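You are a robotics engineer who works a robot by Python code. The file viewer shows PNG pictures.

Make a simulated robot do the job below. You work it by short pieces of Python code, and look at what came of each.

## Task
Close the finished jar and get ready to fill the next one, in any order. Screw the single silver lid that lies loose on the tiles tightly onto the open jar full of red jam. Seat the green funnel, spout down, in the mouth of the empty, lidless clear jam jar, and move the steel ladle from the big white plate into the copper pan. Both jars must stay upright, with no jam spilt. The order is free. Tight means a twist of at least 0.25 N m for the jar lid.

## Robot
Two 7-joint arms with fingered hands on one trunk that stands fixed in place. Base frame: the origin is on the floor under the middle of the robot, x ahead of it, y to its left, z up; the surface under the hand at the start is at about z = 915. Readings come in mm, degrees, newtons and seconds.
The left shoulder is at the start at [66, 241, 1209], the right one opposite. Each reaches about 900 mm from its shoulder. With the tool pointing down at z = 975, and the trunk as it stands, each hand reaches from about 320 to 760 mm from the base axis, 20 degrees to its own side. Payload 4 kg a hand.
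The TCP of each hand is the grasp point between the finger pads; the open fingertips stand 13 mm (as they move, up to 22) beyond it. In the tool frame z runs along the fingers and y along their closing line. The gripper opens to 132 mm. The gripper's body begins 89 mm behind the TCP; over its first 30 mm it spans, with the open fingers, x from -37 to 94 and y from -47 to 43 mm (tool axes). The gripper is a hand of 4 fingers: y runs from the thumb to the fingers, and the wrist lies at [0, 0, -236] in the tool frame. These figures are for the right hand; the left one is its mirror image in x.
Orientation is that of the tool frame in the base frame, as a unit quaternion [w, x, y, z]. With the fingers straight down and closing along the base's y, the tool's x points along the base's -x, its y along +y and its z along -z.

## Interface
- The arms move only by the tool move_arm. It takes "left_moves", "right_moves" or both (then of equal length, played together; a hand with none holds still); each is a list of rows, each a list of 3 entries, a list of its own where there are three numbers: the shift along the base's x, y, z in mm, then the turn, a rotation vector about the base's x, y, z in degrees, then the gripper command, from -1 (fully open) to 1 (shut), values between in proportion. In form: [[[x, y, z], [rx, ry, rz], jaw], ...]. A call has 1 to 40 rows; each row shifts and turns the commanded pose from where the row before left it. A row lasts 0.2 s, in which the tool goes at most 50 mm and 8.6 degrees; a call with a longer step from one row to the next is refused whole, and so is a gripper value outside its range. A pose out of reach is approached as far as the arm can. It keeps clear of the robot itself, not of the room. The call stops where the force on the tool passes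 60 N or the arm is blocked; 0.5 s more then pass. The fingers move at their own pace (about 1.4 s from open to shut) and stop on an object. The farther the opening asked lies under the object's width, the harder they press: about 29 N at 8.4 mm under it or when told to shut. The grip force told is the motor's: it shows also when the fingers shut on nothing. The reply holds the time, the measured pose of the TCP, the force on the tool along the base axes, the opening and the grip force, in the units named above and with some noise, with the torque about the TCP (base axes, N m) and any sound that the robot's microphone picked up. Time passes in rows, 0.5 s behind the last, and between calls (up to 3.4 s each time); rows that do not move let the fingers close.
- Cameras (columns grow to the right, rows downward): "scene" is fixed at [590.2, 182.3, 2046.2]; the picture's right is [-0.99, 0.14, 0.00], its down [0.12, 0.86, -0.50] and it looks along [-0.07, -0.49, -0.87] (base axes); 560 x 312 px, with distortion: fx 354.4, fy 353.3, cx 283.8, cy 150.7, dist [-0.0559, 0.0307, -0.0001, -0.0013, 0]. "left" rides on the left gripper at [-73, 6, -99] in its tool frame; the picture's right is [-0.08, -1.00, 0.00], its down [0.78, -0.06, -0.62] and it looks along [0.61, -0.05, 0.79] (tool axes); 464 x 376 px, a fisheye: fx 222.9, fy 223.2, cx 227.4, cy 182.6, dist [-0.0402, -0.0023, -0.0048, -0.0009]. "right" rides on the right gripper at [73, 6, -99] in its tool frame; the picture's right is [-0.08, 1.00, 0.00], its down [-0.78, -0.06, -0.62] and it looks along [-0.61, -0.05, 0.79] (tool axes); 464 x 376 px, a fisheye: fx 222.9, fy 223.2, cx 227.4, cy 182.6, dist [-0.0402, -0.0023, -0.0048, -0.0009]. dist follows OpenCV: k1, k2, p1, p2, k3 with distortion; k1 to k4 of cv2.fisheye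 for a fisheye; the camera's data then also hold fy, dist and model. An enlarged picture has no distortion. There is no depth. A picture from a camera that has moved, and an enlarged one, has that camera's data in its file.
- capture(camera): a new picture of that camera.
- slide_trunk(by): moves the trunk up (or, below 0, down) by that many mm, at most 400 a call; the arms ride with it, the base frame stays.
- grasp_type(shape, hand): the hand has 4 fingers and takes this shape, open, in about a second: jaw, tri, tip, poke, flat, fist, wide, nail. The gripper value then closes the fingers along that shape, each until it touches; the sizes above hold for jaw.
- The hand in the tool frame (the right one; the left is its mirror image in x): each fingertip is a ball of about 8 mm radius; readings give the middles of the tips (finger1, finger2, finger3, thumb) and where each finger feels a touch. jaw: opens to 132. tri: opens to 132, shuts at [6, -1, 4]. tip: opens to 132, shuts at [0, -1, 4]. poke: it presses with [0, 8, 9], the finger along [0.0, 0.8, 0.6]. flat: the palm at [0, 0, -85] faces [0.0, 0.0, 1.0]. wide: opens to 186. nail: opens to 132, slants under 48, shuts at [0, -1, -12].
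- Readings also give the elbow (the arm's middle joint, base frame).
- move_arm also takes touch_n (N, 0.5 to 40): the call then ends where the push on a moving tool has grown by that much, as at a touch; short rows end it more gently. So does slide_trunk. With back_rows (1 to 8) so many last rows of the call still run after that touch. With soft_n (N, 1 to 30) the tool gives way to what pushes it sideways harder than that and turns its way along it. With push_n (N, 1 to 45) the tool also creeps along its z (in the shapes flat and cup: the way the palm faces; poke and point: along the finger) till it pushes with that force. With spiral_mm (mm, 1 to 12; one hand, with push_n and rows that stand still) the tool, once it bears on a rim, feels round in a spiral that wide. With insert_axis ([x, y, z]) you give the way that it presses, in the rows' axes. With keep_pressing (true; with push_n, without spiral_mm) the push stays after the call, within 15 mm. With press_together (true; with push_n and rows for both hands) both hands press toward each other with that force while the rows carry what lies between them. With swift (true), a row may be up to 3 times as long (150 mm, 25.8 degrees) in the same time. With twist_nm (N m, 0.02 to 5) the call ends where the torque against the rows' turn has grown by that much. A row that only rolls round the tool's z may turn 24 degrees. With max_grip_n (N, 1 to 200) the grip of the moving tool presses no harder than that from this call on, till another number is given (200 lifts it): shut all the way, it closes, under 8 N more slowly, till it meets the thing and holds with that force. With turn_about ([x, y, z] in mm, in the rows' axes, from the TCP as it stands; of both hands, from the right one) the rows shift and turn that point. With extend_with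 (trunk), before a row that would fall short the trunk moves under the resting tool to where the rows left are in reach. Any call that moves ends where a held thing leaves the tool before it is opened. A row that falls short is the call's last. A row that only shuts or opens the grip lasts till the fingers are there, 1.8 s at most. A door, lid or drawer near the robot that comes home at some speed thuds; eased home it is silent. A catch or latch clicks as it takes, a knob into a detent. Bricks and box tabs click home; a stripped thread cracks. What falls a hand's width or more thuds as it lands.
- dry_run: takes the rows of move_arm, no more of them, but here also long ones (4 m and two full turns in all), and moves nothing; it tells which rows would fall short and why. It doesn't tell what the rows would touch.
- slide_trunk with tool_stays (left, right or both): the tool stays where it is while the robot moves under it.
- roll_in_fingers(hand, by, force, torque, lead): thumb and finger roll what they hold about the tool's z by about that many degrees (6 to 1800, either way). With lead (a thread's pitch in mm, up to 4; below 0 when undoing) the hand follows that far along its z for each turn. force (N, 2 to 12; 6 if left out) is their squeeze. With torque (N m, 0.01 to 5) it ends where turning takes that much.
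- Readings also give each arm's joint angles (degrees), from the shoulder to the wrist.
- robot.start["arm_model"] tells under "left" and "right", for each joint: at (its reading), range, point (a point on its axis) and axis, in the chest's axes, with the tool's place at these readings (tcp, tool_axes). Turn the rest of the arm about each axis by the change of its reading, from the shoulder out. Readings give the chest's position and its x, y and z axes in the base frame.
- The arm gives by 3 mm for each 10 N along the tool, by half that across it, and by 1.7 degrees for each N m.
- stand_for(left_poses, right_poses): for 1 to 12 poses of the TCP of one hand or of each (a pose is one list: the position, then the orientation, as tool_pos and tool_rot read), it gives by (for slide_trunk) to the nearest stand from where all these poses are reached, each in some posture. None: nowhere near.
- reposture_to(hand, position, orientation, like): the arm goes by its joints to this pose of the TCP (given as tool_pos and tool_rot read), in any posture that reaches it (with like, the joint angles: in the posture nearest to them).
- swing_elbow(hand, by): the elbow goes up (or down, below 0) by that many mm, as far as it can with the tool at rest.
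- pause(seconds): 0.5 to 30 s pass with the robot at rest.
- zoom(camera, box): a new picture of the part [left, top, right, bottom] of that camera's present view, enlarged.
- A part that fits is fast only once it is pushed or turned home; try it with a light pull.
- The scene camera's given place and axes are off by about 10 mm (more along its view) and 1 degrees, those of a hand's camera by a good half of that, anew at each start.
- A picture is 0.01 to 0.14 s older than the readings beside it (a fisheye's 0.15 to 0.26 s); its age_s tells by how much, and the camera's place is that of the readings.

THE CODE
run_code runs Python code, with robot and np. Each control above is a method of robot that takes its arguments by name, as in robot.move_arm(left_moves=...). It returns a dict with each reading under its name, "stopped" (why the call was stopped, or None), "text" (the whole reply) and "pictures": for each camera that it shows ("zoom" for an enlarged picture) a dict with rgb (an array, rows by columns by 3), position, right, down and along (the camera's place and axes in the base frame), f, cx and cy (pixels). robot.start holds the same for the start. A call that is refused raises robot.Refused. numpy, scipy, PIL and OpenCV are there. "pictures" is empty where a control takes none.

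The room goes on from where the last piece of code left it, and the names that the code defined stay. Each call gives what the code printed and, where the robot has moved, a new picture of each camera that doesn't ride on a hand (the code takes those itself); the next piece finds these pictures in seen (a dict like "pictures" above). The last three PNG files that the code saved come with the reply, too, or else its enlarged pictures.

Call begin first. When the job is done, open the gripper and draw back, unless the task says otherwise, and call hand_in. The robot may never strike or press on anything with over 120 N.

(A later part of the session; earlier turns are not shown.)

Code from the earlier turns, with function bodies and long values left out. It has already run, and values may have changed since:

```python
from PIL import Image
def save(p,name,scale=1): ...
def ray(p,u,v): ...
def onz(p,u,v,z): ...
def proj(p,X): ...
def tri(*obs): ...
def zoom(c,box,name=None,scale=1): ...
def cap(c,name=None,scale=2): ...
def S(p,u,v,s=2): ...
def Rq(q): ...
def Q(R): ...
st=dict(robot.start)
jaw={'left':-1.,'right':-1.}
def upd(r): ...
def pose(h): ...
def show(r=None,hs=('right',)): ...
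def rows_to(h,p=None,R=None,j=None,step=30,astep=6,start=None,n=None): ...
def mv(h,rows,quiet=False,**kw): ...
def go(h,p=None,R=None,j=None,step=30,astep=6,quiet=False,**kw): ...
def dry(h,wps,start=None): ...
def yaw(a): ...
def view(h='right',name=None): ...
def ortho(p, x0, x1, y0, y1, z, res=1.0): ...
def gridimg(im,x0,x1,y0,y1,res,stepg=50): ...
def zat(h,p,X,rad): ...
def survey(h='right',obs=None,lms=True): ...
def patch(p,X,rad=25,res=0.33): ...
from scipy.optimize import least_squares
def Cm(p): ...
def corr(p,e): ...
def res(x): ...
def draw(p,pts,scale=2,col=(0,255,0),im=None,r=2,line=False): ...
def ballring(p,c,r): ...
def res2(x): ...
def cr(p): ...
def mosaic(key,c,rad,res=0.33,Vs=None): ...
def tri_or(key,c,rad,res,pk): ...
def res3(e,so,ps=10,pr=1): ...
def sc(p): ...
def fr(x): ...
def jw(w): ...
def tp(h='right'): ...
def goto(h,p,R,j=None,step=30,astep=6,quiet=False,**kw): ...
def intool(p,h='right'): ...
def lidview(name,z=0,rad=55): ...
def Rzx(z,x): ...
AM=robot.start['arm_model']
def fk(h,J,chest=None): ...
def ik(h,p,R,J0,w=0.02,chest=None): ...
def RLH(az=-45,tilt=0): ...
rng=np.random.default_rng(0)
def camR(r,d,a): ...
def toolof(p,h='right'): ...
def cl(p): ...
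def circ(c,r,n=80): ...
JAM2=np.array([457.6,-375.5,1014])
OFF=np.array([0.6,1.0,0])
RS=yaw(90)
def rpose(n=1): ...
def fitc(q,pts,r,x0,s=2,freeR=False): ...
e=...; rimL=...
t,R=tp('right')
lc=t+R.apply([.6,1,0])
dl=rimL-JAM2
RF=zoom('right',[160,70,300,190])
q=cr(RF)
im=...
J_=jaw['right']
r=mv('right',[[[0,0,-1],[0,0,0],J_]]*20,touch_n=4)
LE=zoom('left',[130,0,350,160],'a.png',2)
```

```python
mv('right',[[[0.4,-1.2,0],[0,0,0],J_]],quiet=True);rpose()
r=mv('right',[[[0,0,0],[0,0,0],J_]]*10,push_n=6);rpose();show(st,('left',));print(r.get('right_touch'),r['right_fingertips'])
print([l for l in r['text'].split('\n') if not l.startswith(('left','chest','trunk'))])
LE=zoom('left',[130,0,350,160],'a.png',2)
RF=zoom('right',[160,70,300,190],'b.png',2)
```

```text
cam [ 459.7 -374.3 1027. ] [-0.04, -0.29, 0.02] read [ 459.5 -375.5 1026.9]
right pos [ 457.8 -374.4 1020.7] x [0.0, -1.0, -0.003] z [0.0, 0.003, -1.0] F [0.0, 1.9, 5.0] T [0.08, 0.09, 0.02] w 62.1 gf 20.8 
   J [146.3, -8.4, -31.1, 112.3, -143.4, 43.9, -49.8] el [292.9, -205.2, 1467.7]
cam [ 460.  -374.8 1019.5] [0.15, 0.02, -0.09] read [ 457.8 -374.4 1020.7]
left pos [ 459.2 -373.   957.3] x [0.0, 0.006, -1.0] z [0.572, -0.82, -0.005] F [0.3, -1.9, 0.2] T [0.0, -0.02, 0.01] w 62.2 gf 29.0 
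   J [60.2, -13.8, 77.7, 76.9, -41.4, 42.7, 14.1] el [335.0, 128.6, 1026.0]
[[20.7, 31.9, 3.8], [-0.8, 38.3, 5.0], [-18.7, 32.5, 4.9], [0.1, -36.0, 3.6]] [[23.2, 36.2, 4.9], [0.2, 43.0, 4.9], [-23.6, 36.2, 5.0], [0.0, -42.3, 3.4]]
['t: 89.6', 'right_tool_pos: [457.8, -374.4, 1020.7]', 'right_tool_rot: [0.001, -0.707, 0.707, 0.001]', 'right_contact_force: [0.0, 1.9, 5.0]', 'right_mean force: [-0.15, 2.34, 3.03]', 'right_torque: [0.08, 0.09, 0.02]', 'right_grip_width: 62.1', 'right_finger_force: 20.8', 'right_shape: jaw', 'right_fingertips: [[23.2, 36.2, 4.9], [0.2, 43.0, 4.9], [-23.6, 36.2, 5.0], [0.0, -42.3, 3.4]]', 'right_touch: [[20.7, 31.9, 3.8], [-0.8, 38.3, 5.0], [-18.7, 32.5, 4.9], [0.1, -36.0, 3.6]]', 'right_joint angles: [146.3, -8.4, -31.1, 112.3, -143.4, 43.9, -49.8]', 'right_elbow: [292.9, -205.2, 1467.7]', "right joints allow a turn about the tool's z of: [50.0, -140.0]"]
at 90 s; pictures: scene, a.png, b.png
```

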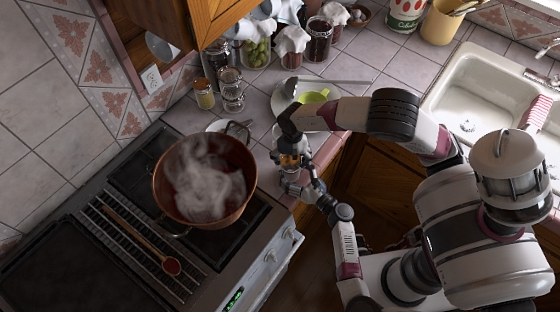

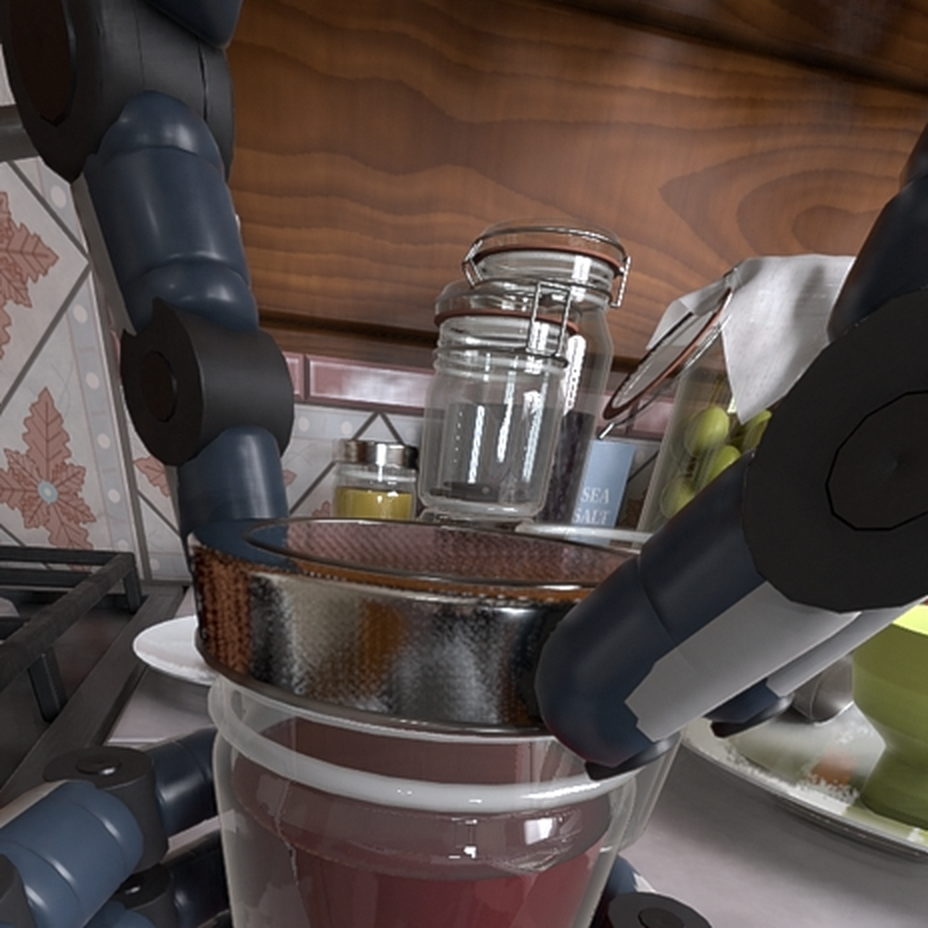

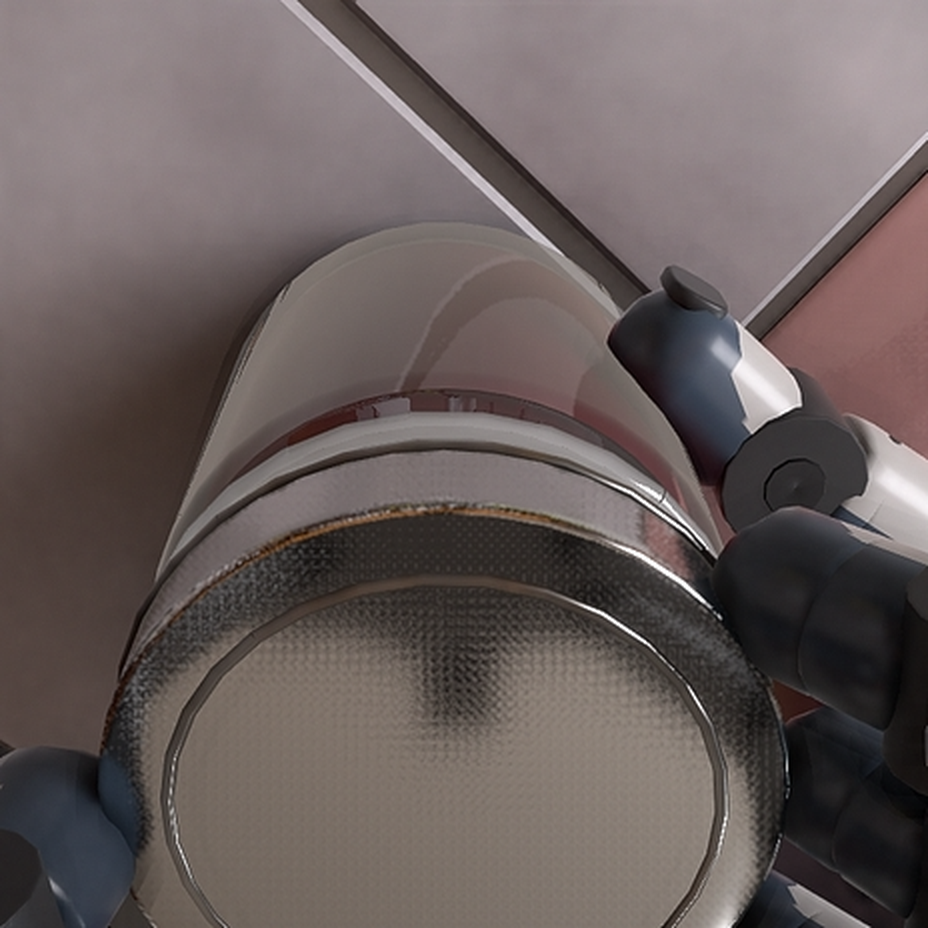

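```python
print(robot.dry_run(right_moves=[[[0,0,-0.08],[0,0,-6],J_]]*32)['text'])
print(robot.dry_run(right_moves=[[[0,0,0],[0,0,6],J_]]*20)['text'])
```

```text
every row is in reach
right fingertips at the last pose, as now bent (base frame): [[499.0, -360.0, 1009.0], [501.0, -384.0, 1009.0], [489.0, -405.0, 1009.0], [418.0, -367.0, 1010.0]]
every row is in reach
right fingertips at the last pose, as now bent (base frame): [[497.0, -395.0, 1012.0], [480.0, -412.0, 1012.0], [457.0, -418.0, 1012.0], [438.0, -339.0, 1013.0]]
at 90 s; pictures: scene
```

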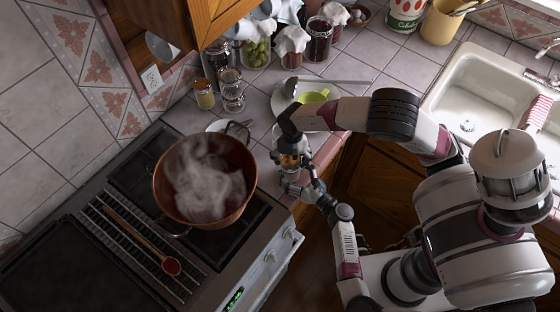

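```python
def yawof(R): 
    x=R.apply([-1,0,0]);return np.degrees(np.arctan2(x[1],x[0]))
def turn(deg,per=4.5,tw=0.35,push=4):
    n=int(round(abs(deg)/per));t,R=pose('right')
    kw=dict(twist_nm=tw,turn_about=R.apply([0.3,0.7,0]).tolist())
    if push: kw['push_n']=push
    r=mv('right',[[[0,0,0],[0,0,-deg/n],jaw['right']]]*n,quiet=True,**kw)
    t,R=tp()
    print('yaw %.1f'%yawof(R),t,r['right_tool_pos'],'F',r['right_contact_force'],'T',r['right_torque'],'| L F',r['left_contact_force'],'T',r['left_torque'],'w',r['right_grip_width'],r['stopped'],[l for l in r['text'].split('\n') if 'allow' in l or 'sound' in l or 'heard' in l or 'click' in l])
    return r
r=turn(45)
LE=zoom('left',[130,0,350,160],'a.png',2)
cap('right','b.png')
```

```text
yaw 45.2 [ 459.6 -377.  1019. ] [459.8, -374.4, 1019.5] F [-0.6, 1.8, 2.9] T [0.12, 0.04, 0.05] | L F [-0.4, -1.8, -0.1] T [-0.02, -0.02, -0.04] w 62.1 None ["right joints allow a turn about the tool's z of: [0.0, -180.0]"]
at 92 s; pictures: scene, a.png, b.png
```

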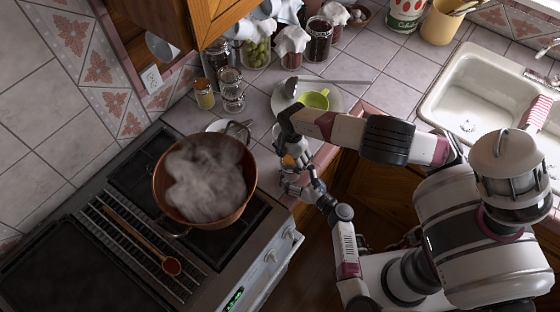

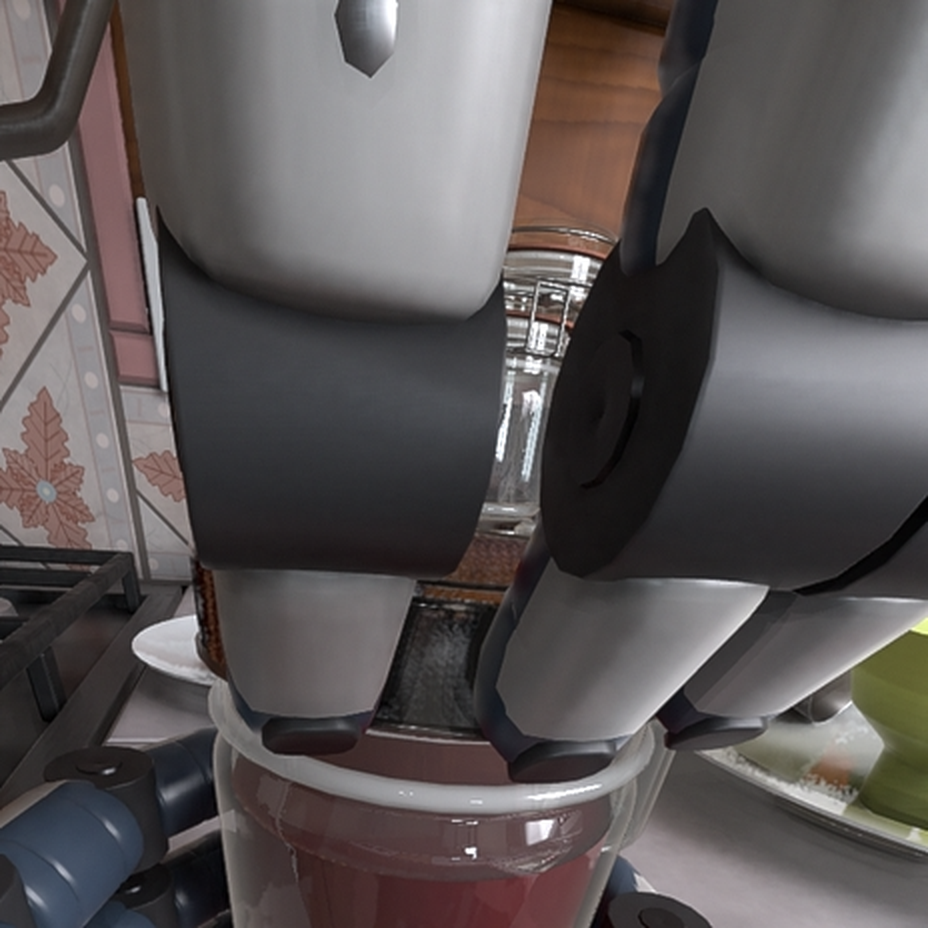

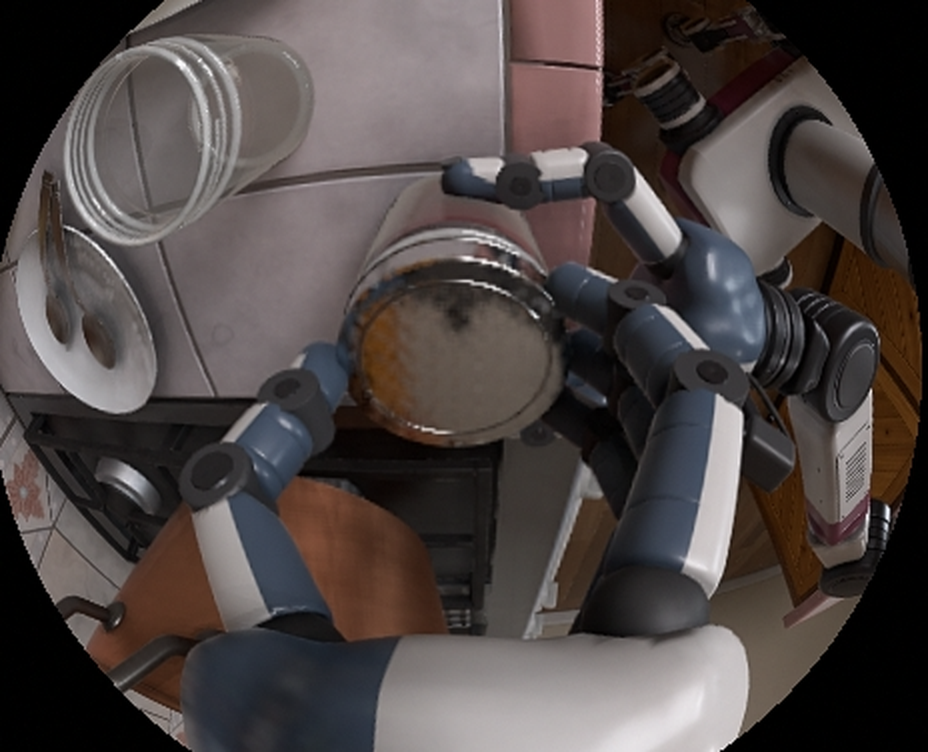

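```python
zoom('scene',[265,135,345,215],'c.png',2)
for k in range(2):
    r=turn(18,per=3)
    if r['stopped'] or np.linalg.norm(r['left_contact_force'])>5: break
else:
    r=turn(45)
LE=zoom('left',[130,0,350,160],'a.png',2)
cap('right','b.png')
```

```text
yaw 27.0 [ 458.2 -377.  1019.9] [459.6, -374.7, 1019.2] F [1.6, 1.1, 2.1] T [0.07, 0.02, 0.05] | L F [-0.7, -0.7, 0.5] T [0.03, 0.02, -0.06] w 62.1 None ["right joints allow a turn about the tool's z of: [0.0, -200.0]"]
yaw 23.2 [ 459.  -376.4 1019.2] [459.5, -374.8, 1019.2] F [1.2, 0.7, 0.7] T [-0.05, -0.04, -0.01] | L F [-0.8, -0.4, -0.5] T [0.0, 0.01, -0.07] w 62.1 stopped in row 3 (right hand): the arm was blocked (upper arm on the robot's body); the commanded pose is now the measured one ["right joints allow a turn about the tool's z of: [0.0, -200.0]"]
at 95 s; hardest press of base, trunk or arm so far: 50 N; pictures: scene, c.png, a.png, b.png
```

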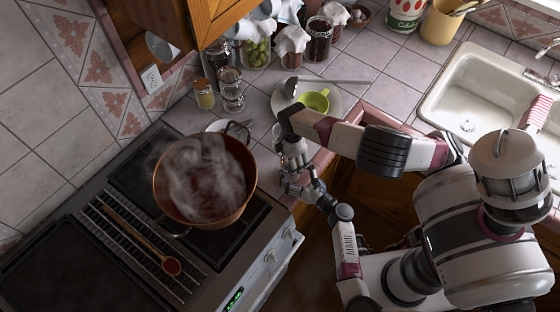

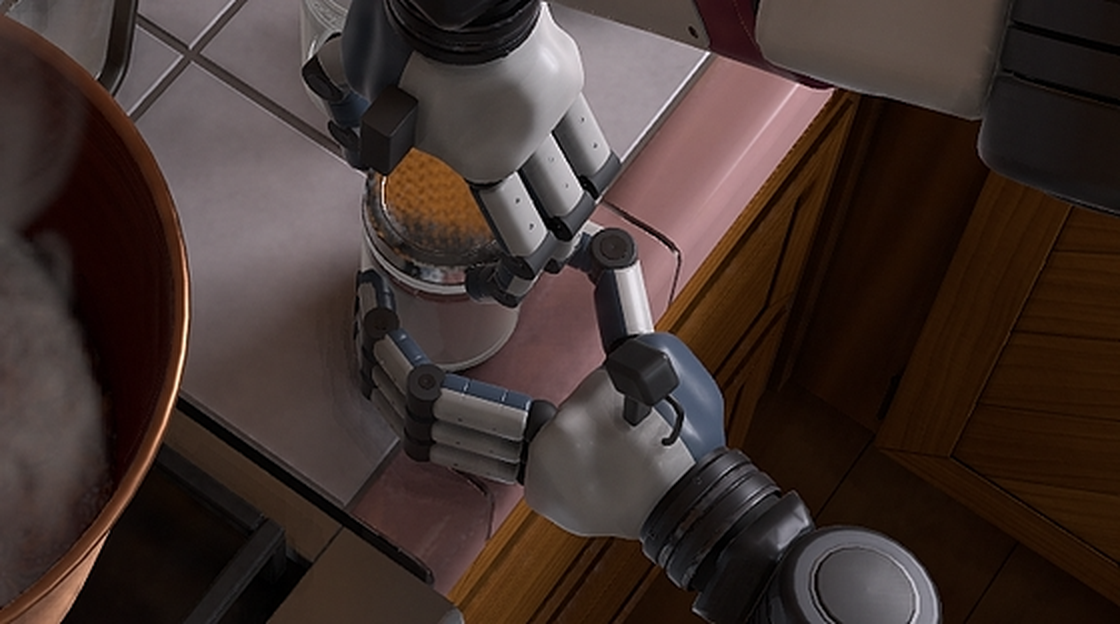

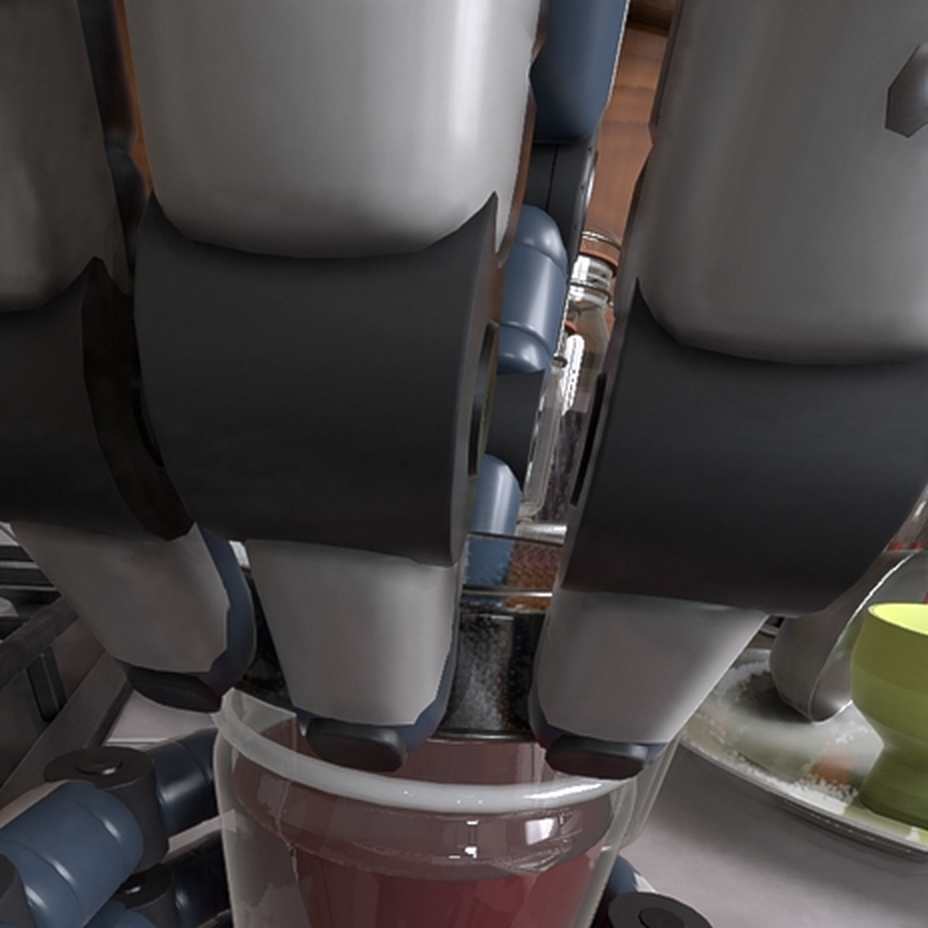

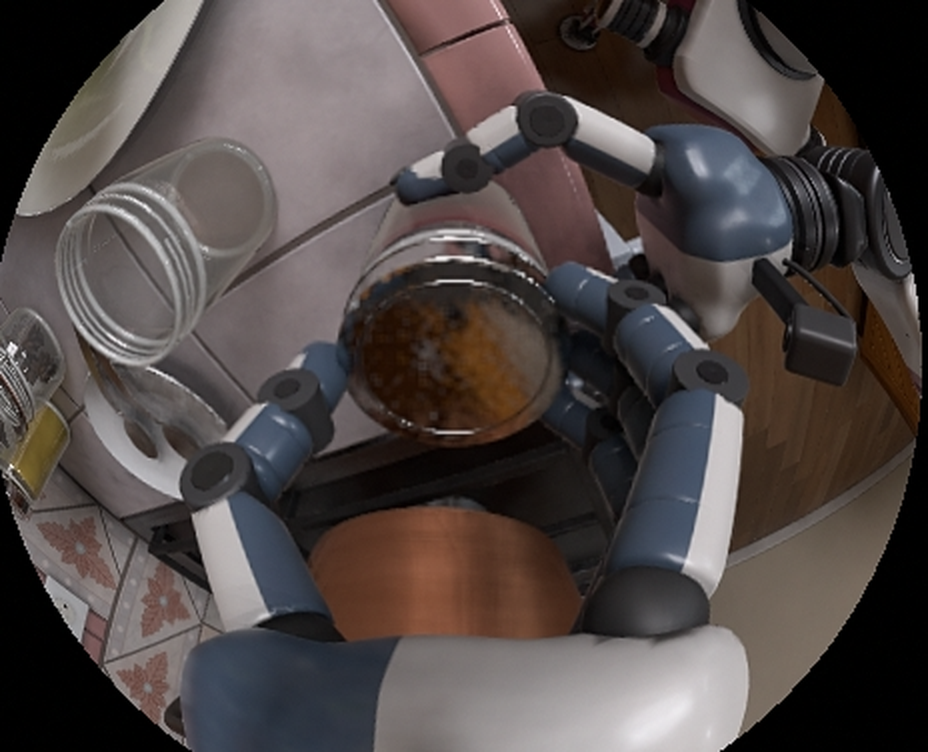

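```python
show(st,('right','left'));print(st['chest position'])
rg=np.array(AM['right']['range']);t,R=pose('right')
sol=[]
for i in range(60):
    J,e=ik('right',t,R,rng.uniform(rg[:,0],rg[:,1]),w=0.005)
    if e<1: sol.append((J,fk('right',J)[0][3]))
for J,el in sorted(sol,key=lambda s:(s[0][4]>-90,s[1][2])): print(J,el)
```

```text
right pos [ 459.5 -374.8 1019.2] x [-0.919, -0.394, -0.005] z [0.003, 0.007, -1.0] F [1.2, 0.7, 0.7] T [-0.05, -0.04, -0.01] w 62.1 gf 19.8 
   J [137.7, -19.0, -43.6, 112.4, -125.3, 54.4, 2.9] el [318.5, -150.3, 1424.6]
left pos [ 458.7 -372.9  957.4] x [0.0, 0.006, -1.0] z [0.57, -0.821, -0.005] F [-0.8, -0.4, -0.5] T [0.0, 0.01, -0.07] w 62.2 gf 28.8 
   J [60.2, -13.7, 77.7, 77.1, -41.3, 42.8, 14.0] el [335.0, 128.6, 1026.0]
STOPPED stopped in row 3 (right hand): the arm was blocked (upper arm on the robot's body); the commanded pose is now the measured one
[46.4, -0.2, 1211.2]
[  64.4   67.   133.5  112.6  -94.  -108.9  -72.5] [ 211.6 -548.7 1153.3]
[ 134.1  -22.8  -48.7  112.6 -120.2   59.1   -0.5] [ 326.3 -129.5 1406.5]
[ 137.9  -19.3  -43.5  112.6 -125.3   54.6    3. ] [ 317.8 -147.7 1426.1]
[ 142.2  -14.6  -37.6  112.6 -132.6   49.3    8.3] [ 306.6 -173.1 1447.4]
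[ 143.2  -13.3  -36.2  112.6 -134.6   48.1    9.9] [ 303.7 -180.1 1452.2]
[ 149.6   -2.8  -26.1  112.6 -153.5   40.3   25.2] [ 280.5 -238.2 1480. ]
[ 151.9    2.3  -21.9  112.6 -164.    38.1   34.1] [ 269.8 -266.8 1487. ]
[ 151.9    2.3  -21.9  112.6 -164.    38.1   34.1] [ 269.8 -266.8 1487. ]
[ 76.   70.1 118.8 112.6  89.4 103.3 107.8] [ 206.1 -555.  1181.4]
[ 79.1  70.6 115.1 112.6  90.2 102.  107.8] [ 205.  -556.  1187.7]
[  83.8   71.2  109.3  112.6  -88.8 -100.2  -72.2] [ 203.6 -557.2 1196.9]
[ 84.3  71.3 108.7 112.6  91.3 100.  107.7] [ 203.4 -557.3 1197.8]
[ 85.3  71.4 107.6 112.6  91.6  99.7 107.7] [ 203.2 -557.4 1199.6]
[ 93.1  72.   98.2 112.6  93.1  97.  107.6] [ 201.2 -558.4 1213.5]
[ 96.7  72.1  94.  112.6  93.9  95.8 107.5] [ 200.4 -558.6 1219.7]
[103.2  72.1  86.3 112.6  95.1  93.7 107.4] [ 199.1 -558.7 1230.8]
[107.8  71.9  80.9 112.6 -84.  -92.1 -72.8] [ 198.3 -558.4 1238.7]
[ -66.   108.5 -106.5  112.6  -82.7  -90.   -73. ] [ 197.3 -557.6 1249.9]
[ -66.   108.5 -106.5  112.6   97.3   90.   107. ] [ 197.3 -557.6 1249.9]
[119.1  70.9  67.3 112.6  98.4  88.1 106.7] [ 196.5 -556.5 1259.5]
[ -58.9  109.4 -115.1  112.6   98.8   87.4  106.6] [ 196.2 -556.  1263.5]
[121.3  70.6  64.7 112.6  98.9  87.3 106.6] [ 196.2 -555.9 1264. ]
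[129.   69.1  55.2 112.6 100.9  84.1 106. ] [ 195.3 -553.  1280.7]
[ -41.1  114.3 -137.8  112.6  104.3   78.7  104.8] [ 194.6 -545.7 1308.3]
[ -38.2  115.8 -141.8  112.6  105.6   76.8  104.3] [ 194.6 -542.3 1318.2]
[ -34.7  118.  -147.   112.6  107.6   74.   103.4] [ 194.9 -536.7 1332.5]
[147.1  60.6  30.2 112.6 -71.2 -72.3 -77.1] [ 195.2 -533.  1340.8]
[150.2  57.6  25.  112.6 111.4  68.9 101.5] [ 196.2 -524.2 1357.8]
[152.8  54.   20.  112.6 -65.4 -65.1 -80.2] [ 197.9 -513.1 1376.1]
[153.2  53.4  19.2 112.6 115.1  64.4  99.5] [ 198.3 -511.1 1379. ]
[157.9  30.4  -1.7 112.6 141.4  44.6  80.5] [ 221.2 -416.1 1463.5]
[157.6  25.7  -5.  112.6 148.9  41.7  74.5] [ 227.9 -392.9 1474. ]
[ 148.1   -5.7  -28.7  112.6   32.1  -42.  -159.5] [ 286.8 -221.8 1474.1]
[ 157.1   21.9   -7.7  112.6  -24.4  -39.8 -111.2] [ 234.  -373.1 1480.7]
[156.7  19.1  -9.7 112.6 160.8  38.7  64.5] [ 238.4 -358.8 1484.5]
[ 151.7    2.   -22.2  112.6   16.7  -38.2 -146.5] [ 270.5 -264.9 1486.6]
[ 156.2   16.7  -11.3  112.6  -14.5  -37.9 -119.6] [ 242.5 -346.  1487. ]
[ 155.5   13.6  -13.5  112.6   -8.2  -37.2 -125. ] [ 248.  -329.4 1489.3]
[ 154.7   10.6  -15.7  112.6   -1.8  -36.9 -130.6] [ 253.6 -312.8 1490.3]
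at 95 s; hardest press of base, trunk or arm so far: 50 N; pictures: none, as the robot has not moved
```

```python
r=upd(robot.swing_elbow(hand='right',by=55));show(r,('right','left'));print([l for l in r['text'].split('\n') if not l.startswith(('left','right_'))])
```

```text
right pos [ 459.6 -374.8 1019.2] x [-0.919, -0.394, -0.007] z [0.005, 0.005, -1.0] F [0.6, 2.2, 0.8] T [-0.01, -0.04, 0.04] w 62.1 gf 19.6 
   J [148.9, -3.1, -26.6, 112.4, -152.5, 40.4, 24.2] el [283.2, -235.3, 1480.1]
left pos [ 458.7 -373.   957.4] x [0.0, 0.006, -1.0] z [0.572, -0.82, -0.005] F [-0.1, -0.8, 0.7] T [-0.03, -0.01, -0.03] w 62.2 gf 28.6 
   J [60.2, -13.7, 77.7, 77.0, -41.4, 42.8, 14.1] el [336.5, 130.6, 1030.1]
['t: 95.7', 'the right upper arm leant on something, up to 36 N', 'trunk travel left (down, up): [-224.0, 127.0]', 'chest position: [46.0, -0.5, 1211.8]', 'chest axes: [[0.9982, 0.0001, -0.0593], [-0.0001, 1.0, 0.0002], [0.0593, -0.0002, 0.9982]]', 'hardest press of base, trunk or arm so far: 50 N', 'stops so far: 1']
at 96 s; hardest press of base, trunk or arm so far: 50 N; pictures: scene
```

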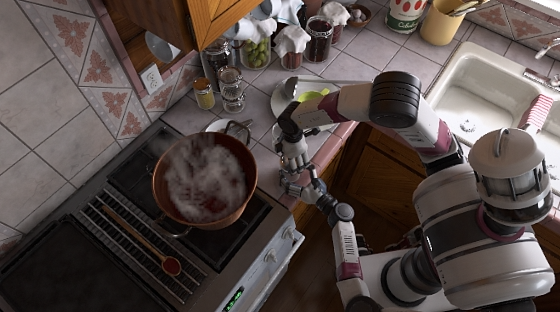

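```python
def extra(r): return [l for l in r['text'].split('\n') if not l.startswith(('left_','right_','chest','trunk','t:','hardest','stops so'))]
def turn(deg,per=3,tw=0.35,pitch=4.0):
    n=int(round(abs(deg)/per));t,R=pose('right')
    r=mv('right',[[[0,0,-pitch*deg/n/360],[0,0,-deg/n],jaw['right']]]*n,quiet=True,twist_nm=tw,turn_about=R.apply([0.3,0.7,0]).tolist())
    print('yaw %.1f'%yawof(pose('right')[1]),r['right_tool_pos'],'F',r['right_contact_force'],'T',r['right_torque'],'| L F',r['left_contact_force'],'T',r['left_torque'],'J',r['right_joint angles'],extra(r))
    return r
r=upd(robot.pause(seconds=.5));print(extra(r))
r=turn(15)
```

```text
[]
yaw 8.4 [459.8, -374.8, 1019.2] F [0.6, -0.3, -0.8] T [-0.02, -0.02, 0.04] | L F [-0.2, 0.2, 0.1] T [-0.01, 0.0, -0.1] J [145.8, -9.1, -32.1, 112.5, -141.5, 44.3, 30.0] ["right joints allow a turn about the tool's z of: [40.0, -220.0]"]
at 97 s; hardest press of base, trunk or arm so far: 50 N; pictures: scene
```

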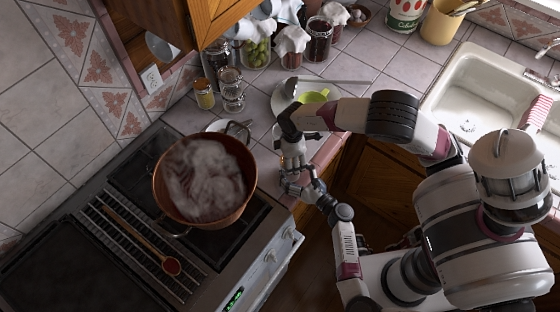

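```python
r=mv('right',[[[0,0,0],[0,0,0],jw(84)]]*3);print(extra(r))
r=mv('right',[[[0,0,8],[0,0,0],jw(84)]]*5+[[[0,0,20],[0,0,0],jw(84)]]*4);print(extra(r))
LE=zoom('left',[130,0,350,160],'a.png',2)
P=np.array([350,-470,1250.])
dry('right',[(P,yaw(8))])
Ja,e=ik('right',P,yaw(8),st['right_joint angles']);print(Ja,e)
for Jg in ([147,60,30,112,-71,-72,-77],[130,69,55,112,-80,-84,-75]):
    Jb,e=ik('right',P,yaw(8),Jg);print(Jb,e)
    for a in np.linspace(0,1,9):
        pts,T=fk('right',Ja+(Jb-Ja)*a);print('  ',pts[3],pts[5],pts[-1],round(pts[-1][0]-pts[-1][1]))
```

```text
right pos [ 459.8 -374.7 1019.2] x [-0.989, -0.146, -0.004] z [0.004, 0.004, -1.0] F [0.2, 0.2, 0.3] T [0.02, -0.02, 0.03] w 82.9 gf 0.0 
   J [145.8, -9.1, -32.1, 112.4, -141.5, 44.5, 30.2] el [296.9, -201.8, 1465.6]
["right joints allow a turn about the tool's z of: [40.0, -220.0]"]
right pos [ 458.2 -376.8 1138.3] x [-0.99, -0.144, -0.0] z [-0.0, 0.004, -1.0] F [0.0, -0.1, -0.5] T [-0.05, 0.02, -0.03] w 83.0 gf 0.0 
   J [155.2, -14.5, -38.7, 106.0, -147.9, 62.9, 34.6] el [248.7, -173.5, 1498.5]
["right joints allow a turn about the tool's z of: [10.0, -220.0]"]
1 every row is in reach
right fingertips at the last pose, as now bent (base frame): [[321.0, -423.0, 1246.0], [344.0, -419.0, 1246.0], [367.0, -417.0, 1246.0], [358.0, -520.0, 1247.0]]
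[ 168.8   -9.   -53.8  103.4 -162.3   75.7   25.1] 0.003196110766620399
[ 170.    73.7   47.4  102.6  -64.1 -115.   -70.3] 34.1640942393782
   [ 170.8 -211.9 1536.8] [ 350.  -470.  1486.4] [ 350. -470. 1250.] 820
   [ 174.6 -269.4 1535.7] [ 392.4 -475.9 1429.6] [ 480.5 -470.8 1210.3] 951
   [ 175.1 -325.1 1525.8] [ 425.7 -463.8 1387. ] [ 585.  -460.1 1212.4] 1045
   [ 172.3 -377.8 1507.9] [ 448.9 -441.9 1364.2] [ 645.8 -463.4 1235.1] 1109
   [ 166.3 -426.6 1482.6] [ 461.  -419.2 1362.8] [ 658.8 -481.  1249.1] 1140
   [ 157.1 -470.5 1450.5] [ 460.5 -404.6 1380.5] [ 630.1 -493.9 1242.2] 1124
   [ 145.2 -508.8 1412.2] [ 446.  -405.1 1411.2] [ 569.  -486.6 1226.5] 1056
   [ 130.7 -540.5 1368.2] [ 416.4 -424.2 1446.2] [ 482.9 -465.6 1223.2] 948
   [ 113.9 -564.6 1319.2] [ 371.1 -461.7 1475.9] [ 378.6 -455.9 1239.7] 834
[ 170.    73.7   47.4  102.6  -64.1 -115.   -70.3] 34.16409427101552
   [ 170.8 -211.9 1536.8] [ 350.  -470.  1486.4] [ 350. -470. 1250.] 820
   [ 174.6 -269.4 1535.7] [ 392.4 -475.9 1429.6] [ 480.5 -470.8 1210.3] 951
   [ 175.1 -325.1 1525.8] [ 425.7 -463.8 1387. ] [ 585.  -460.1 1212.4] 1045
   [ 172.3 -377.8 1507.9] [ 448.9 -441.9 1364.1] [ 645.8 -463.4 1235.1] 1109
   [ 166.3 -426.6 1482.6] [ 461.  -419.2 1362.8] [ 658.8 -481.  1249.1] 1140
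   [ 157.1 -470.5 1450.5] [ 460.5 -404.6 1380.5] [ 630.2 -493.9 1242.2] 1124
   [ 145.2 -508.8 1412.2] [ 446.  -405.1 1411.2] [ 569.  -486.6 1226.5] 1056
   [ 130.6 -540.5 1368.2] [ 416.4 -424.2 1446.2] [ 482.9 -465.6 1223.2] 948
   [ 113.9 -564.6 1319.2] [ 371.1 -461.7 1475.9] [ 378.6 -455.9 1239.7] 834
at 101 s; hardest press of base, trunk or arm so far: 50 N; pictures: scene, a.png
```

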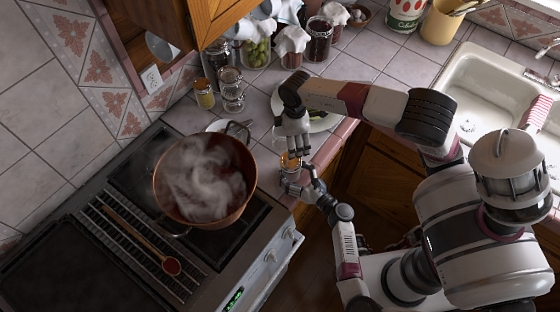

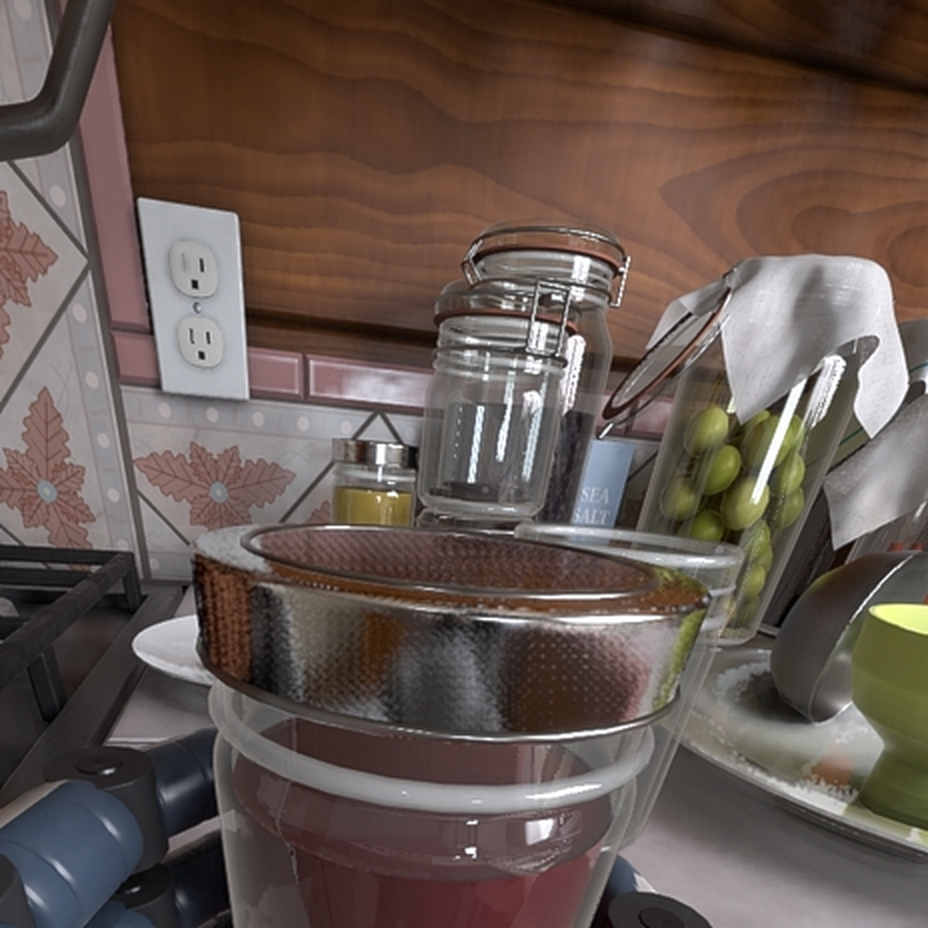

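```python
P=np.array([320,-470,1150.])
r=goto('right',P,yaw(8));print(extra(r))
Ja=np.array(st['right_joint angles'])
for Jg in ([Ja[0],Ja[1],Ja[2],Ja[3],Ja[4]+180,-Ja[5],Ja[6]-180],[165,15,-30,115,0,-65,-140]):
    Jb,e=ik('right',P,yaw(8),Jg);print(Jb,e)
    for a in np.linspace(0,1,9):
        pts,T=fk('right',Ja+(Jb-Ja)*a);print('  ',pts[3],pts[5],pts[-1],round(pts[-1][0]-pts[-1][1]),round(np.linalg.norm(pts[-1]-P)))
```

```text
right pos [ 321.6 -468.9 1151.8] x [-0.99, -0.138, -0.0] z [0.0, 0.0, -1.0] F [-0.2, 0.6, -0.2] T [-0.02, 0.01, -0.01] w 83.0 gf 0.1 
   J [155.2, -13.8, -63.9, 119.5, -144.8, 64.1, 5.0] el [237.0, -188.1, 1505.9]
["right joints allow a turn about the tool's z of: [40.0, -190.0]"]
[ 158.3  -12.3  -61.   119.8   31.8  -61.8 -172. ] 0.0018815547810450866
   [ 238.8 -185.9 1503.6] [ 321.5 -470.4 1387.3] [ 321.7 -470.  1150.9] 792 2
   [ 237.1 -187.  1504.9] [ 321.3 -470.4 1387.1] [ 402.9 -521.8 1171.3] 925 100
   [ 235.3 -188.  1506.1] [ 321.1 -470.4 1387. ] [ 441.1 -583.2 1217.5] 1024 179
   [ 233.5 -189.1 1507.3] [ 320.9 -470.4 1386.9] [ 428.3 -639.4 1261.4] 1068 230
   [ 231.6 -190.1 1508.5] [ 320.7 -470.3 1386.7] [ 377.4 -673.  1279.1] 1050 247
   [ 229.8 -191.1 1509.7] [ 320.5 -470.3 1386.6] [ 316.3 -670.6 1261.2] 987 229
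   [ 228.  -192.2 1510.8] [ 320.3 -470.2 1386.5] [ 275.9 -628.9 1217.1] 905 178
   [ 226.1 -193.2 1512. ] [ 320.2 -470.1 1386.5] [ 276.5 -556.2 1170.7] 833 99
   [ 224.3 -194.2 1513.1] [ 320.  -470.  1386.4] [ 320. -470. 1150.] 790 0
[ 170.    -4.3  -50.   119.8   15.8  -55.7 -155.9] 0.012237099384290575
   [ 238.8 -185.9 1503.6] [ 321.5 -470.4 1387.3] [ 321.7 -470.  1150.9] 792 2
   [ 230.5 -192.6 1509.6] [ 320.7 -471.7 1386.2] [ 401.6 -513.6 1168.1] 915 94
   [ 221.8 -199.2 1515.1] [ 320.2 -472.6 1385.4] [ 445.3 -566.4 1208.1] 1012 168
   [ 212.9 -205.8 1520.4] [ 319.8 -473.1 1384.8] [ 444.9 -618.4 1246.4] 1063 217
   [ 203.8 -212.4 1525.2] [ 319.6 -473.3 1384.4] [ 408.8 -654.8 1262.1] 1064 234
   [ 194.4 -219.  1529.6] [ 319.6 -473.  1384.4] [ 357.6 -661.4 1246.8] 1019 218
   [ 184.9 -225.6 1533.7] [ 319.6 -472.4 1384.7] [ 315.8 -629.6 1208.3] 945 170
   [ 175.1 -232.1 1537.4] [ 319.8 -471.4 1385.4] [ 301.7 -561.5 1167.6] 863 95
   [ 165.2 -238.6 1540.6] [ 320.  -470.  1386.4] [ 320. -470. 1150.] 790 0
at 103 s; hardest press of base, trunk or arm so far: 50 N; pictures: scene
```

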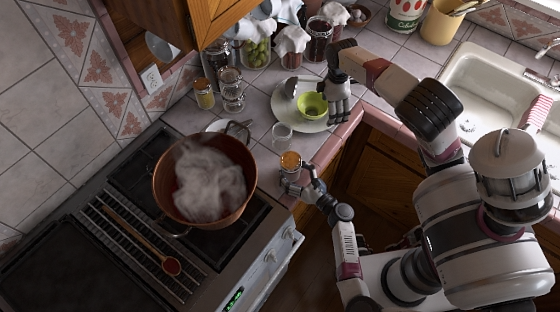

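```python
P=np.array([270,-490,1150.])
dry('right',[(P,yaw(-70))])
r=goto('right',P,yaw(-70));print(extra(r))
Ja=np.array(st['right_joint angles'])
J1=Ja.copy();J1[5]=8
J2=J1.copy();J2[4]+=180;J2[5]=-8;J2[6]-=180
J3=J2.copy();J3[5]=-Ja[5]
for A_,B_ in ((Ja,J1),(J1,J2),(J2,J3)):
    for a in np.linspace(0,1,4):
        pts,T=fk('right',A_+(B_-A_)*a);print('  ',pts[-1],round(pts[-1][0]-pts[-1][1]))
print(J1,J2,J3)
```

```text
2 every row is in reach
right fingertips at the last pose, as now bent (base frame): [[309.0, -452.0, 1145.0], [318.0, -474.0, 1145.0], [325.0, -496.0, 1145.0], [222.0, -509.0, 1146.0]]
right pos [ 270.1 -491.8 1148.8] x [-0.343, 0.939, -0.003] z [0.003, -0.002, -1.0] F [-0.1, 0.1, 0.8] T [-0.02, 0.0, -0.02] w 83.0 gf 0.0 
   J [139.8, -15.0, -84.8, 123.6, -132.4, 73.5, 59.9] el [302.5, -180.0, 1454.6]
["right joints allow a turn about the tool's z of: [130.0, -260.0]"]
   [ 272.1 -491.1 1148. ] 763
   [ 256.6 -577.6 1165. ] 834
   [ 243.1 -651.7 1213.4] 895
   [ 233.6 -702.6 1286.4] 936
   [ 233.6 -702.6 1286.4] 936
   [ 241.1 -713.8 1312.2] 955
   [ 222.3 -710.5 1312.1] 933
   [ 233.6 -702.6 1286.4] 936
   [ 233.6 -702.6 1286.4] 936
   [ 243.1 -651.6 1213.4] 895
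   [ 256.6 -577.6 1165. ] 834
   [ 272. -491. 1148.] 763
[ 139.8  -15.   -84.8  123.6 -132.4    8.    59.9] [ 139.8  -15.   -84.8  123.6   47.6   -8.  -120.1] [ 139.8  -15.   -84.8  123.6   47.6  -73.5 -120.1]
at 106 s; hardest press of base, trunk or arm so far: 50 N; pictures: scene
```

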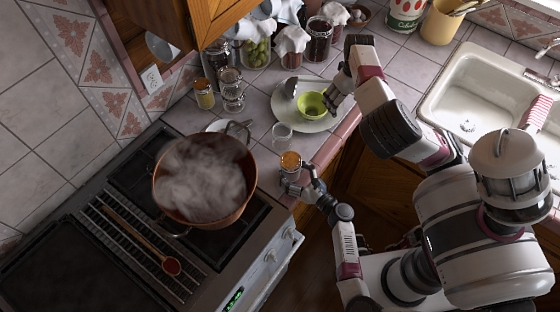

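```python
r=upd(robot.swing_elbow(hand='right',by=50));show(r);print(extra(r))
Ja=np.array(st['right_joint angles'])
J1=Ja.copy();J1[5]=8
J2=J1.copy();J2[4]+=180;J2[5]=-8;J2[6]-=180
J3=J2.copy();J3[5]=-Ja[5]
def repo(h,J):
    pts,T=fk(h,J)
    r=upd(robot.reposture_to(hand=h,position=pts[-1].tolist(),orientation=Q(T),like=list(map(float,J))));show(r,(h,));print(extra(r));return r
print(fk('right',J1)[0][-1])
for J in (J1,J2,J3):
    r=repo('right',J)
    if r['stopped'] or np.abs(np.array(r['right_joint angles'])-J).max()>40: print('differs',J);break
show(st,('left',))
```

```text
right pos [ 269.8 -490.3 1149.2] x [-0.345, 0.938, -0.002] z [0.004, -0.001, -1.0] F [0.7, -0.7, -0.4] T [0.04, 0.01, -0.03] w 83.0 gf 0.0 
   J [153.7, -12.3, -72.9, 123.6, -143.6, 63.6, 71.5] el [243.8, -195.7, 1503.5]
[]
[ 276.9 -686.1 1250.6]
right pos [ 277.8 -685.3 1250.3] x [-0.33, 0.527, -0.783] z [0.029, -0.823, -0.567] F [0.7, 0.1, -1.4] T [0.0, 0.01, 0.0] w 83.0 gf 0.0 
   J [152.7, -12.6, -73.9, 123.6, -136.2, 8.9, 64.5] el [249.2, -193.1, 1499.3]
[]
right pos [ 277.5 -685.3 1250. ] x [-0.329, 0.527, -0.783] z [0.025, -0.825, -0.565] F [0.4, 0.2, 0.5] T [-0.01, -0.02, 0.03] w 83.0 gf 0.0 
   J [154.2, -12.0, -72.3, 123.6, 31.2, -7.5, -103.4] el [241.6, -195.2, 1507.1]
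[]
right pos [ 272.3 -489.8 1149.5] x [-0.343, 0.939, -0.002] z [0.002, -0.001, -1.0] F [0.1, 0.0, -0.4] T [-0.02, 0.03, -0.01] w 83.0 gf 0.0 
   J [157.1, -11.4, -69.8, 123.7, 33.1, -61.3, -104.7] el [227.3, -200.7, 1512.6]
[]
left pos [ 458.8 -372.8  957.4] x [-0.001, 0.005, -1.0] z [0.573, -0.819, -0.004] F [0.3, -0.1, 0.1] T [0.02, 0.0, 0.01] w 62.2 gf 28.5 
   J [60.2, -13.7, 77.7, 77.1, -41.3, 42.9, 14.0] el [332.6, 131.3, 1027.9]
at 114 s; hardest press of base, trunk or arm so far: 50 N; pictures: scene
```

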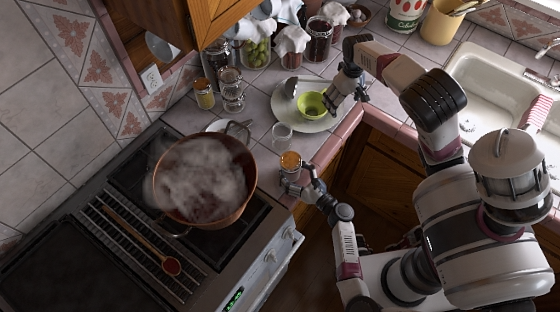

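```python
def manifold(h,P,R,J0,idx,vals):
    rg=np.array(AM[h]['range'],float)+[-30,30];out=[];J=np.array(J0,float)
    for v in vals:
        def f(J):
            pts,T=fk(h,J);return np.r_[pts[-1]-P,(T*R.inv()).as_rotvec(degrees=True)*3,(J[idx]-v)*3]
        s_=least_squares(f,J);J=s_.x;out.append(J.copy());print(J,fk(h,J)[0][3],round(np.linalg.norm(s_.fun),1))
    return out
Pm=np.array([420,-440,1080.])
M=manifold('right',Pm,yaw(-70),st['right_joint angles'],1,[-10,0,10,20,30,40,50,60])
print();_=manifold('right',np.array([459,-375,1019.]),yaw(80),M[-1]-[0,0,0,0,0,0,150],1,[60,50,40,30])
```

```text
[148.  -10.  -47.4 112.1  39.5 -55.2 -83.7] [ 281.4 -203.2 1477.6] 0.0
[156.9   0.  -36.4 112.1  20.9 -47.9 -67.8] [ 241.2 -258.8 1507.4] 0.0
[163.3  10.  -28.1 112.1   1.5 -45.5 -50.7] [ 207.1 -314.4 1516.9] 0.0
[168.   20.  -21.  112.1 -16.8 -47.  -34.5] [ 178.5 -368.4 1510.9] 0.0
[171.5  30.  -14.6 112.1 -32.4 -51.8 -21. ] [ 155.5 -419.  1492.2] 0.0
[174.   40.   -8.3 112.1 -45.  -58.6 -10.6] [ 138.5 -464.7 1462.8] 0.0
[175.2  50.   -1.6 112.1 -55.  -66.9  -2.8] [ 127.7 -504.2 1424.5] 0.0
[174.5  60.    6.5 112.1 -63.3 -76.1   3. ] [ 123.2 -536.2 1378.9] 0.0

[ 147.4   60.    29.3  112.6  -71.1  -71.8 -134. ] [ 196.1 -530.5 1344.8] 0.0
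[ 154.6   50.    15.4  112.6  -62.2  -61.2 -139. ] [ 201.4 -498.5 1395.6] 0.0
[ 157.2   40.     5.9  112.6  -51.7  -52.  -146.1] [ 210.4 -459.  1435.4] 0.0
[ 157.6   30.    -1.9  112.6  -38.5  -44.4 -156.3] [ 222.7 -413.2 1465.1] 0.0
at 114 s; hardest press of base, trunk or arm so far: 50 N; pictures: none, as the robot has not moved
```

```python
Pm=np.array([465,-440,1068.]);Rm=yaw(-20)
M=manifold('right',Pm,Rm,st['right_joint angles'],1,[-5,8,21,34,46,56,63])
dry('right',[([400,-450,1130],yaw(-40)),(Pm+[0,0,40],Rm),(Pm,Rm)])
```

```text
[ 146.2   -5.   -40.9  103.8   33.8  -53.8 -124.1] [ 292.5 -230.7 1470.8] 0.0
[ 155.     8.   -27.5  103.8    8.7  -47.7 -103.7] [ 250.9 -302.4 1495.5] 0.0
[160.4  21.  -16.7 103.8 -15.7 -48.6 -83.5] [ 217.  -371.9 1491.8] 0.0
[163.5  34.   -6.6 103.8 -36.1 -54.9 -67.2] [ 191.1 -435.6 1466.4] 0.0
[163.9  46.    3.5 103.8 -50.9 -63.8 -56.3] [ 175.  -486.4 1426.9] 0.0
[161.5  56.   14.1 103.8 -61.1 -72.8 -49.8] [ 167.7 -521.1 1383.8] 0.0
[156.6  63.   24.7 103.8 -67.6 -80.  -46.2] [ 166.3 -540.8 1347.8] 0.0
3 every row is in reach
right fingertips at the last pose, as now bent (base frame): [[460.0, -386.0, 1062.0], [482.0, -392.0, 1062.0], [503.0, -401.0, 1062.0], [447.0, -488.0, 1062.0]]
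at 114 s; hardest press of base, trunk or arm so far: 50 N; pictures: scene
```

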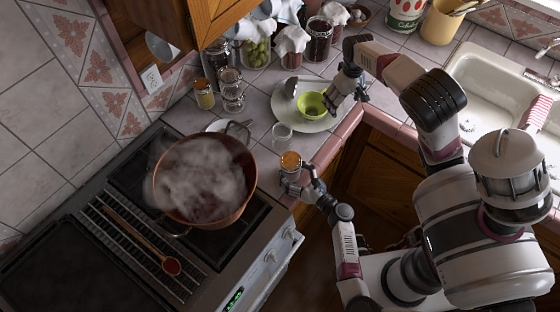

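```python
Pm=np.array([465,-440,1078.])
r=goto('right',[400,-450,1130],yaw(-40));print(extra(r))
r=goto('right',Pm,Rm,step=20);print(extra(r))
M=manifold('right',Pm,Rm,st['right_joint angles'],1,[-3,10,22,34,46,56,64])
for J in M:
    r=upd(robot.reposture_to(hand='right',position=Pm.tolist(),orientation=Q(Rm),like=J.tolist()));print(r['right_tool_pos'],r['right_joint angles'],r['right_elbow'],extra(r))
    if r['stopped'] or np.abs(np.array(r['right_joint angles'])-J).max()>25: break
show(st,('left',))
```

```text
right pos [ 403.3 -451.2 1128.8] x [-0.769, 0.639, 0.006] z [-0.002, 0.007, -1.0] F [0.2, -0.8, 0.2] T [-0.02, -0.04, 0.0] w 83.0 gf 0.0 
   J [152.3, -11.0, -51.8, 110.5, 35.3, -62.1, -114.0] el [259.3, -198.1, 1492.8]
["right joints allow a turn about the tool's z of: [50.0, -90.0]"]
right pos [ 466.6 -440.2 1077.9] x [-0.94, 0.341, -0.002] z [0.002, -0.002, -1.0] F [-0.2, 0.0, 0.1] T [0.01, -0.04, 0.0] w 83.0 gf 0.0 
   J [146.1, -6.3, -42.1, 103.2, 34.7, -55.7, -124.5] el [291.1, -225.8, 1469.6]
["right joints allow a turn about the tool's z of: [90.0, -120.0]"]
[ 148.8   -3.   -38.6  103.4   28.8  -53.4 -120.3] [ 280.9 -241.4 1481.6] 0.0
[157.   10.  -25.7 103.4   4.  -48.7 -99.9] [ 240.2 -313.1 1500.4] 0.0
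[161.7  22.  -15.8 103.4 -17.7 -50.4 -81.9] [ 210.  -376.7 1493.9] 0.0
[164.4  34.   -6.4 103.4 -36.  -56.4 -67.3] [ 187.  -435.2 1469.3] 0.0
[164.7  46.    3.8 103.4 -50.6 -65.2 -56.5] [ 171.9 -485.9 1429.4] 0.0
[162.1  56.   14.7 103.4 -60.7 -74.2 -50. ] [ 165.6 -520.7 1386. ] 0.0
[156.   64.   27.4 103.4 -68.1 -82.5 -45.9] [ 165.3 -542.8 1344.2] 0.0
[464.8, -440.2, 1077.9] [147.8, -4.5, -40.0, 103.5, 31.5, -54.2, -122.1] [286.4, -235.0, 1480.5] []
[464.9, -439.8, 1078.0] [156.9, 9.6, -25.6, 103.2, 4.0, -49.0, -99.7] [243.0, -312.2, 1498.8] []
[465.6, -440.0, 1077.8] [161.4, 22.0, -15.7, 102.9, -17.3, -50.8, -82.0] [213.7, -375.4, 1494.1] []
[464.8, -438.8, 1079.5] [164.2, 32.8, -7.1, 103.2, -34.2, -55.9, -68.6] [187.1, -431.5, 1472.1] []
[465.1, -438.5, 1079.2] [164.8, 43.9, 2.2, 103.2, -48.1, -63.8, -58.2] [175.0, -477.2, 1439.6] []
[465.2, -438.6, 1079.4] [161.5, 57.0, 16.5, 103.1, -61.5, -75.6, -49.5] [165.5, -523.5, 1380.9] []
[464.9, -440.3, 1078.2] [155.6, 63.7, 27.6, 103.1, -67.9, -82.4, -46.1] [164.3, -544.9, 1343.9] []
left pos [ 458.8 -372.8  957.4] x [-0.001, 0.005, -1.0] z [0.573, -0.819, -0.004] F [-0.5, 0.7, 0.1] T [0.03, 0.04, -0.02] w 62.2 gf 29.0 
   J [60.1, -13.7, 77.7, 76.9, -41.4, 42.8, 14.2] el [335.0, 130.5, 1027.5]
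at 124 s; hardest press of base, trunk or arm so far: 50 N; pictures: scene
```

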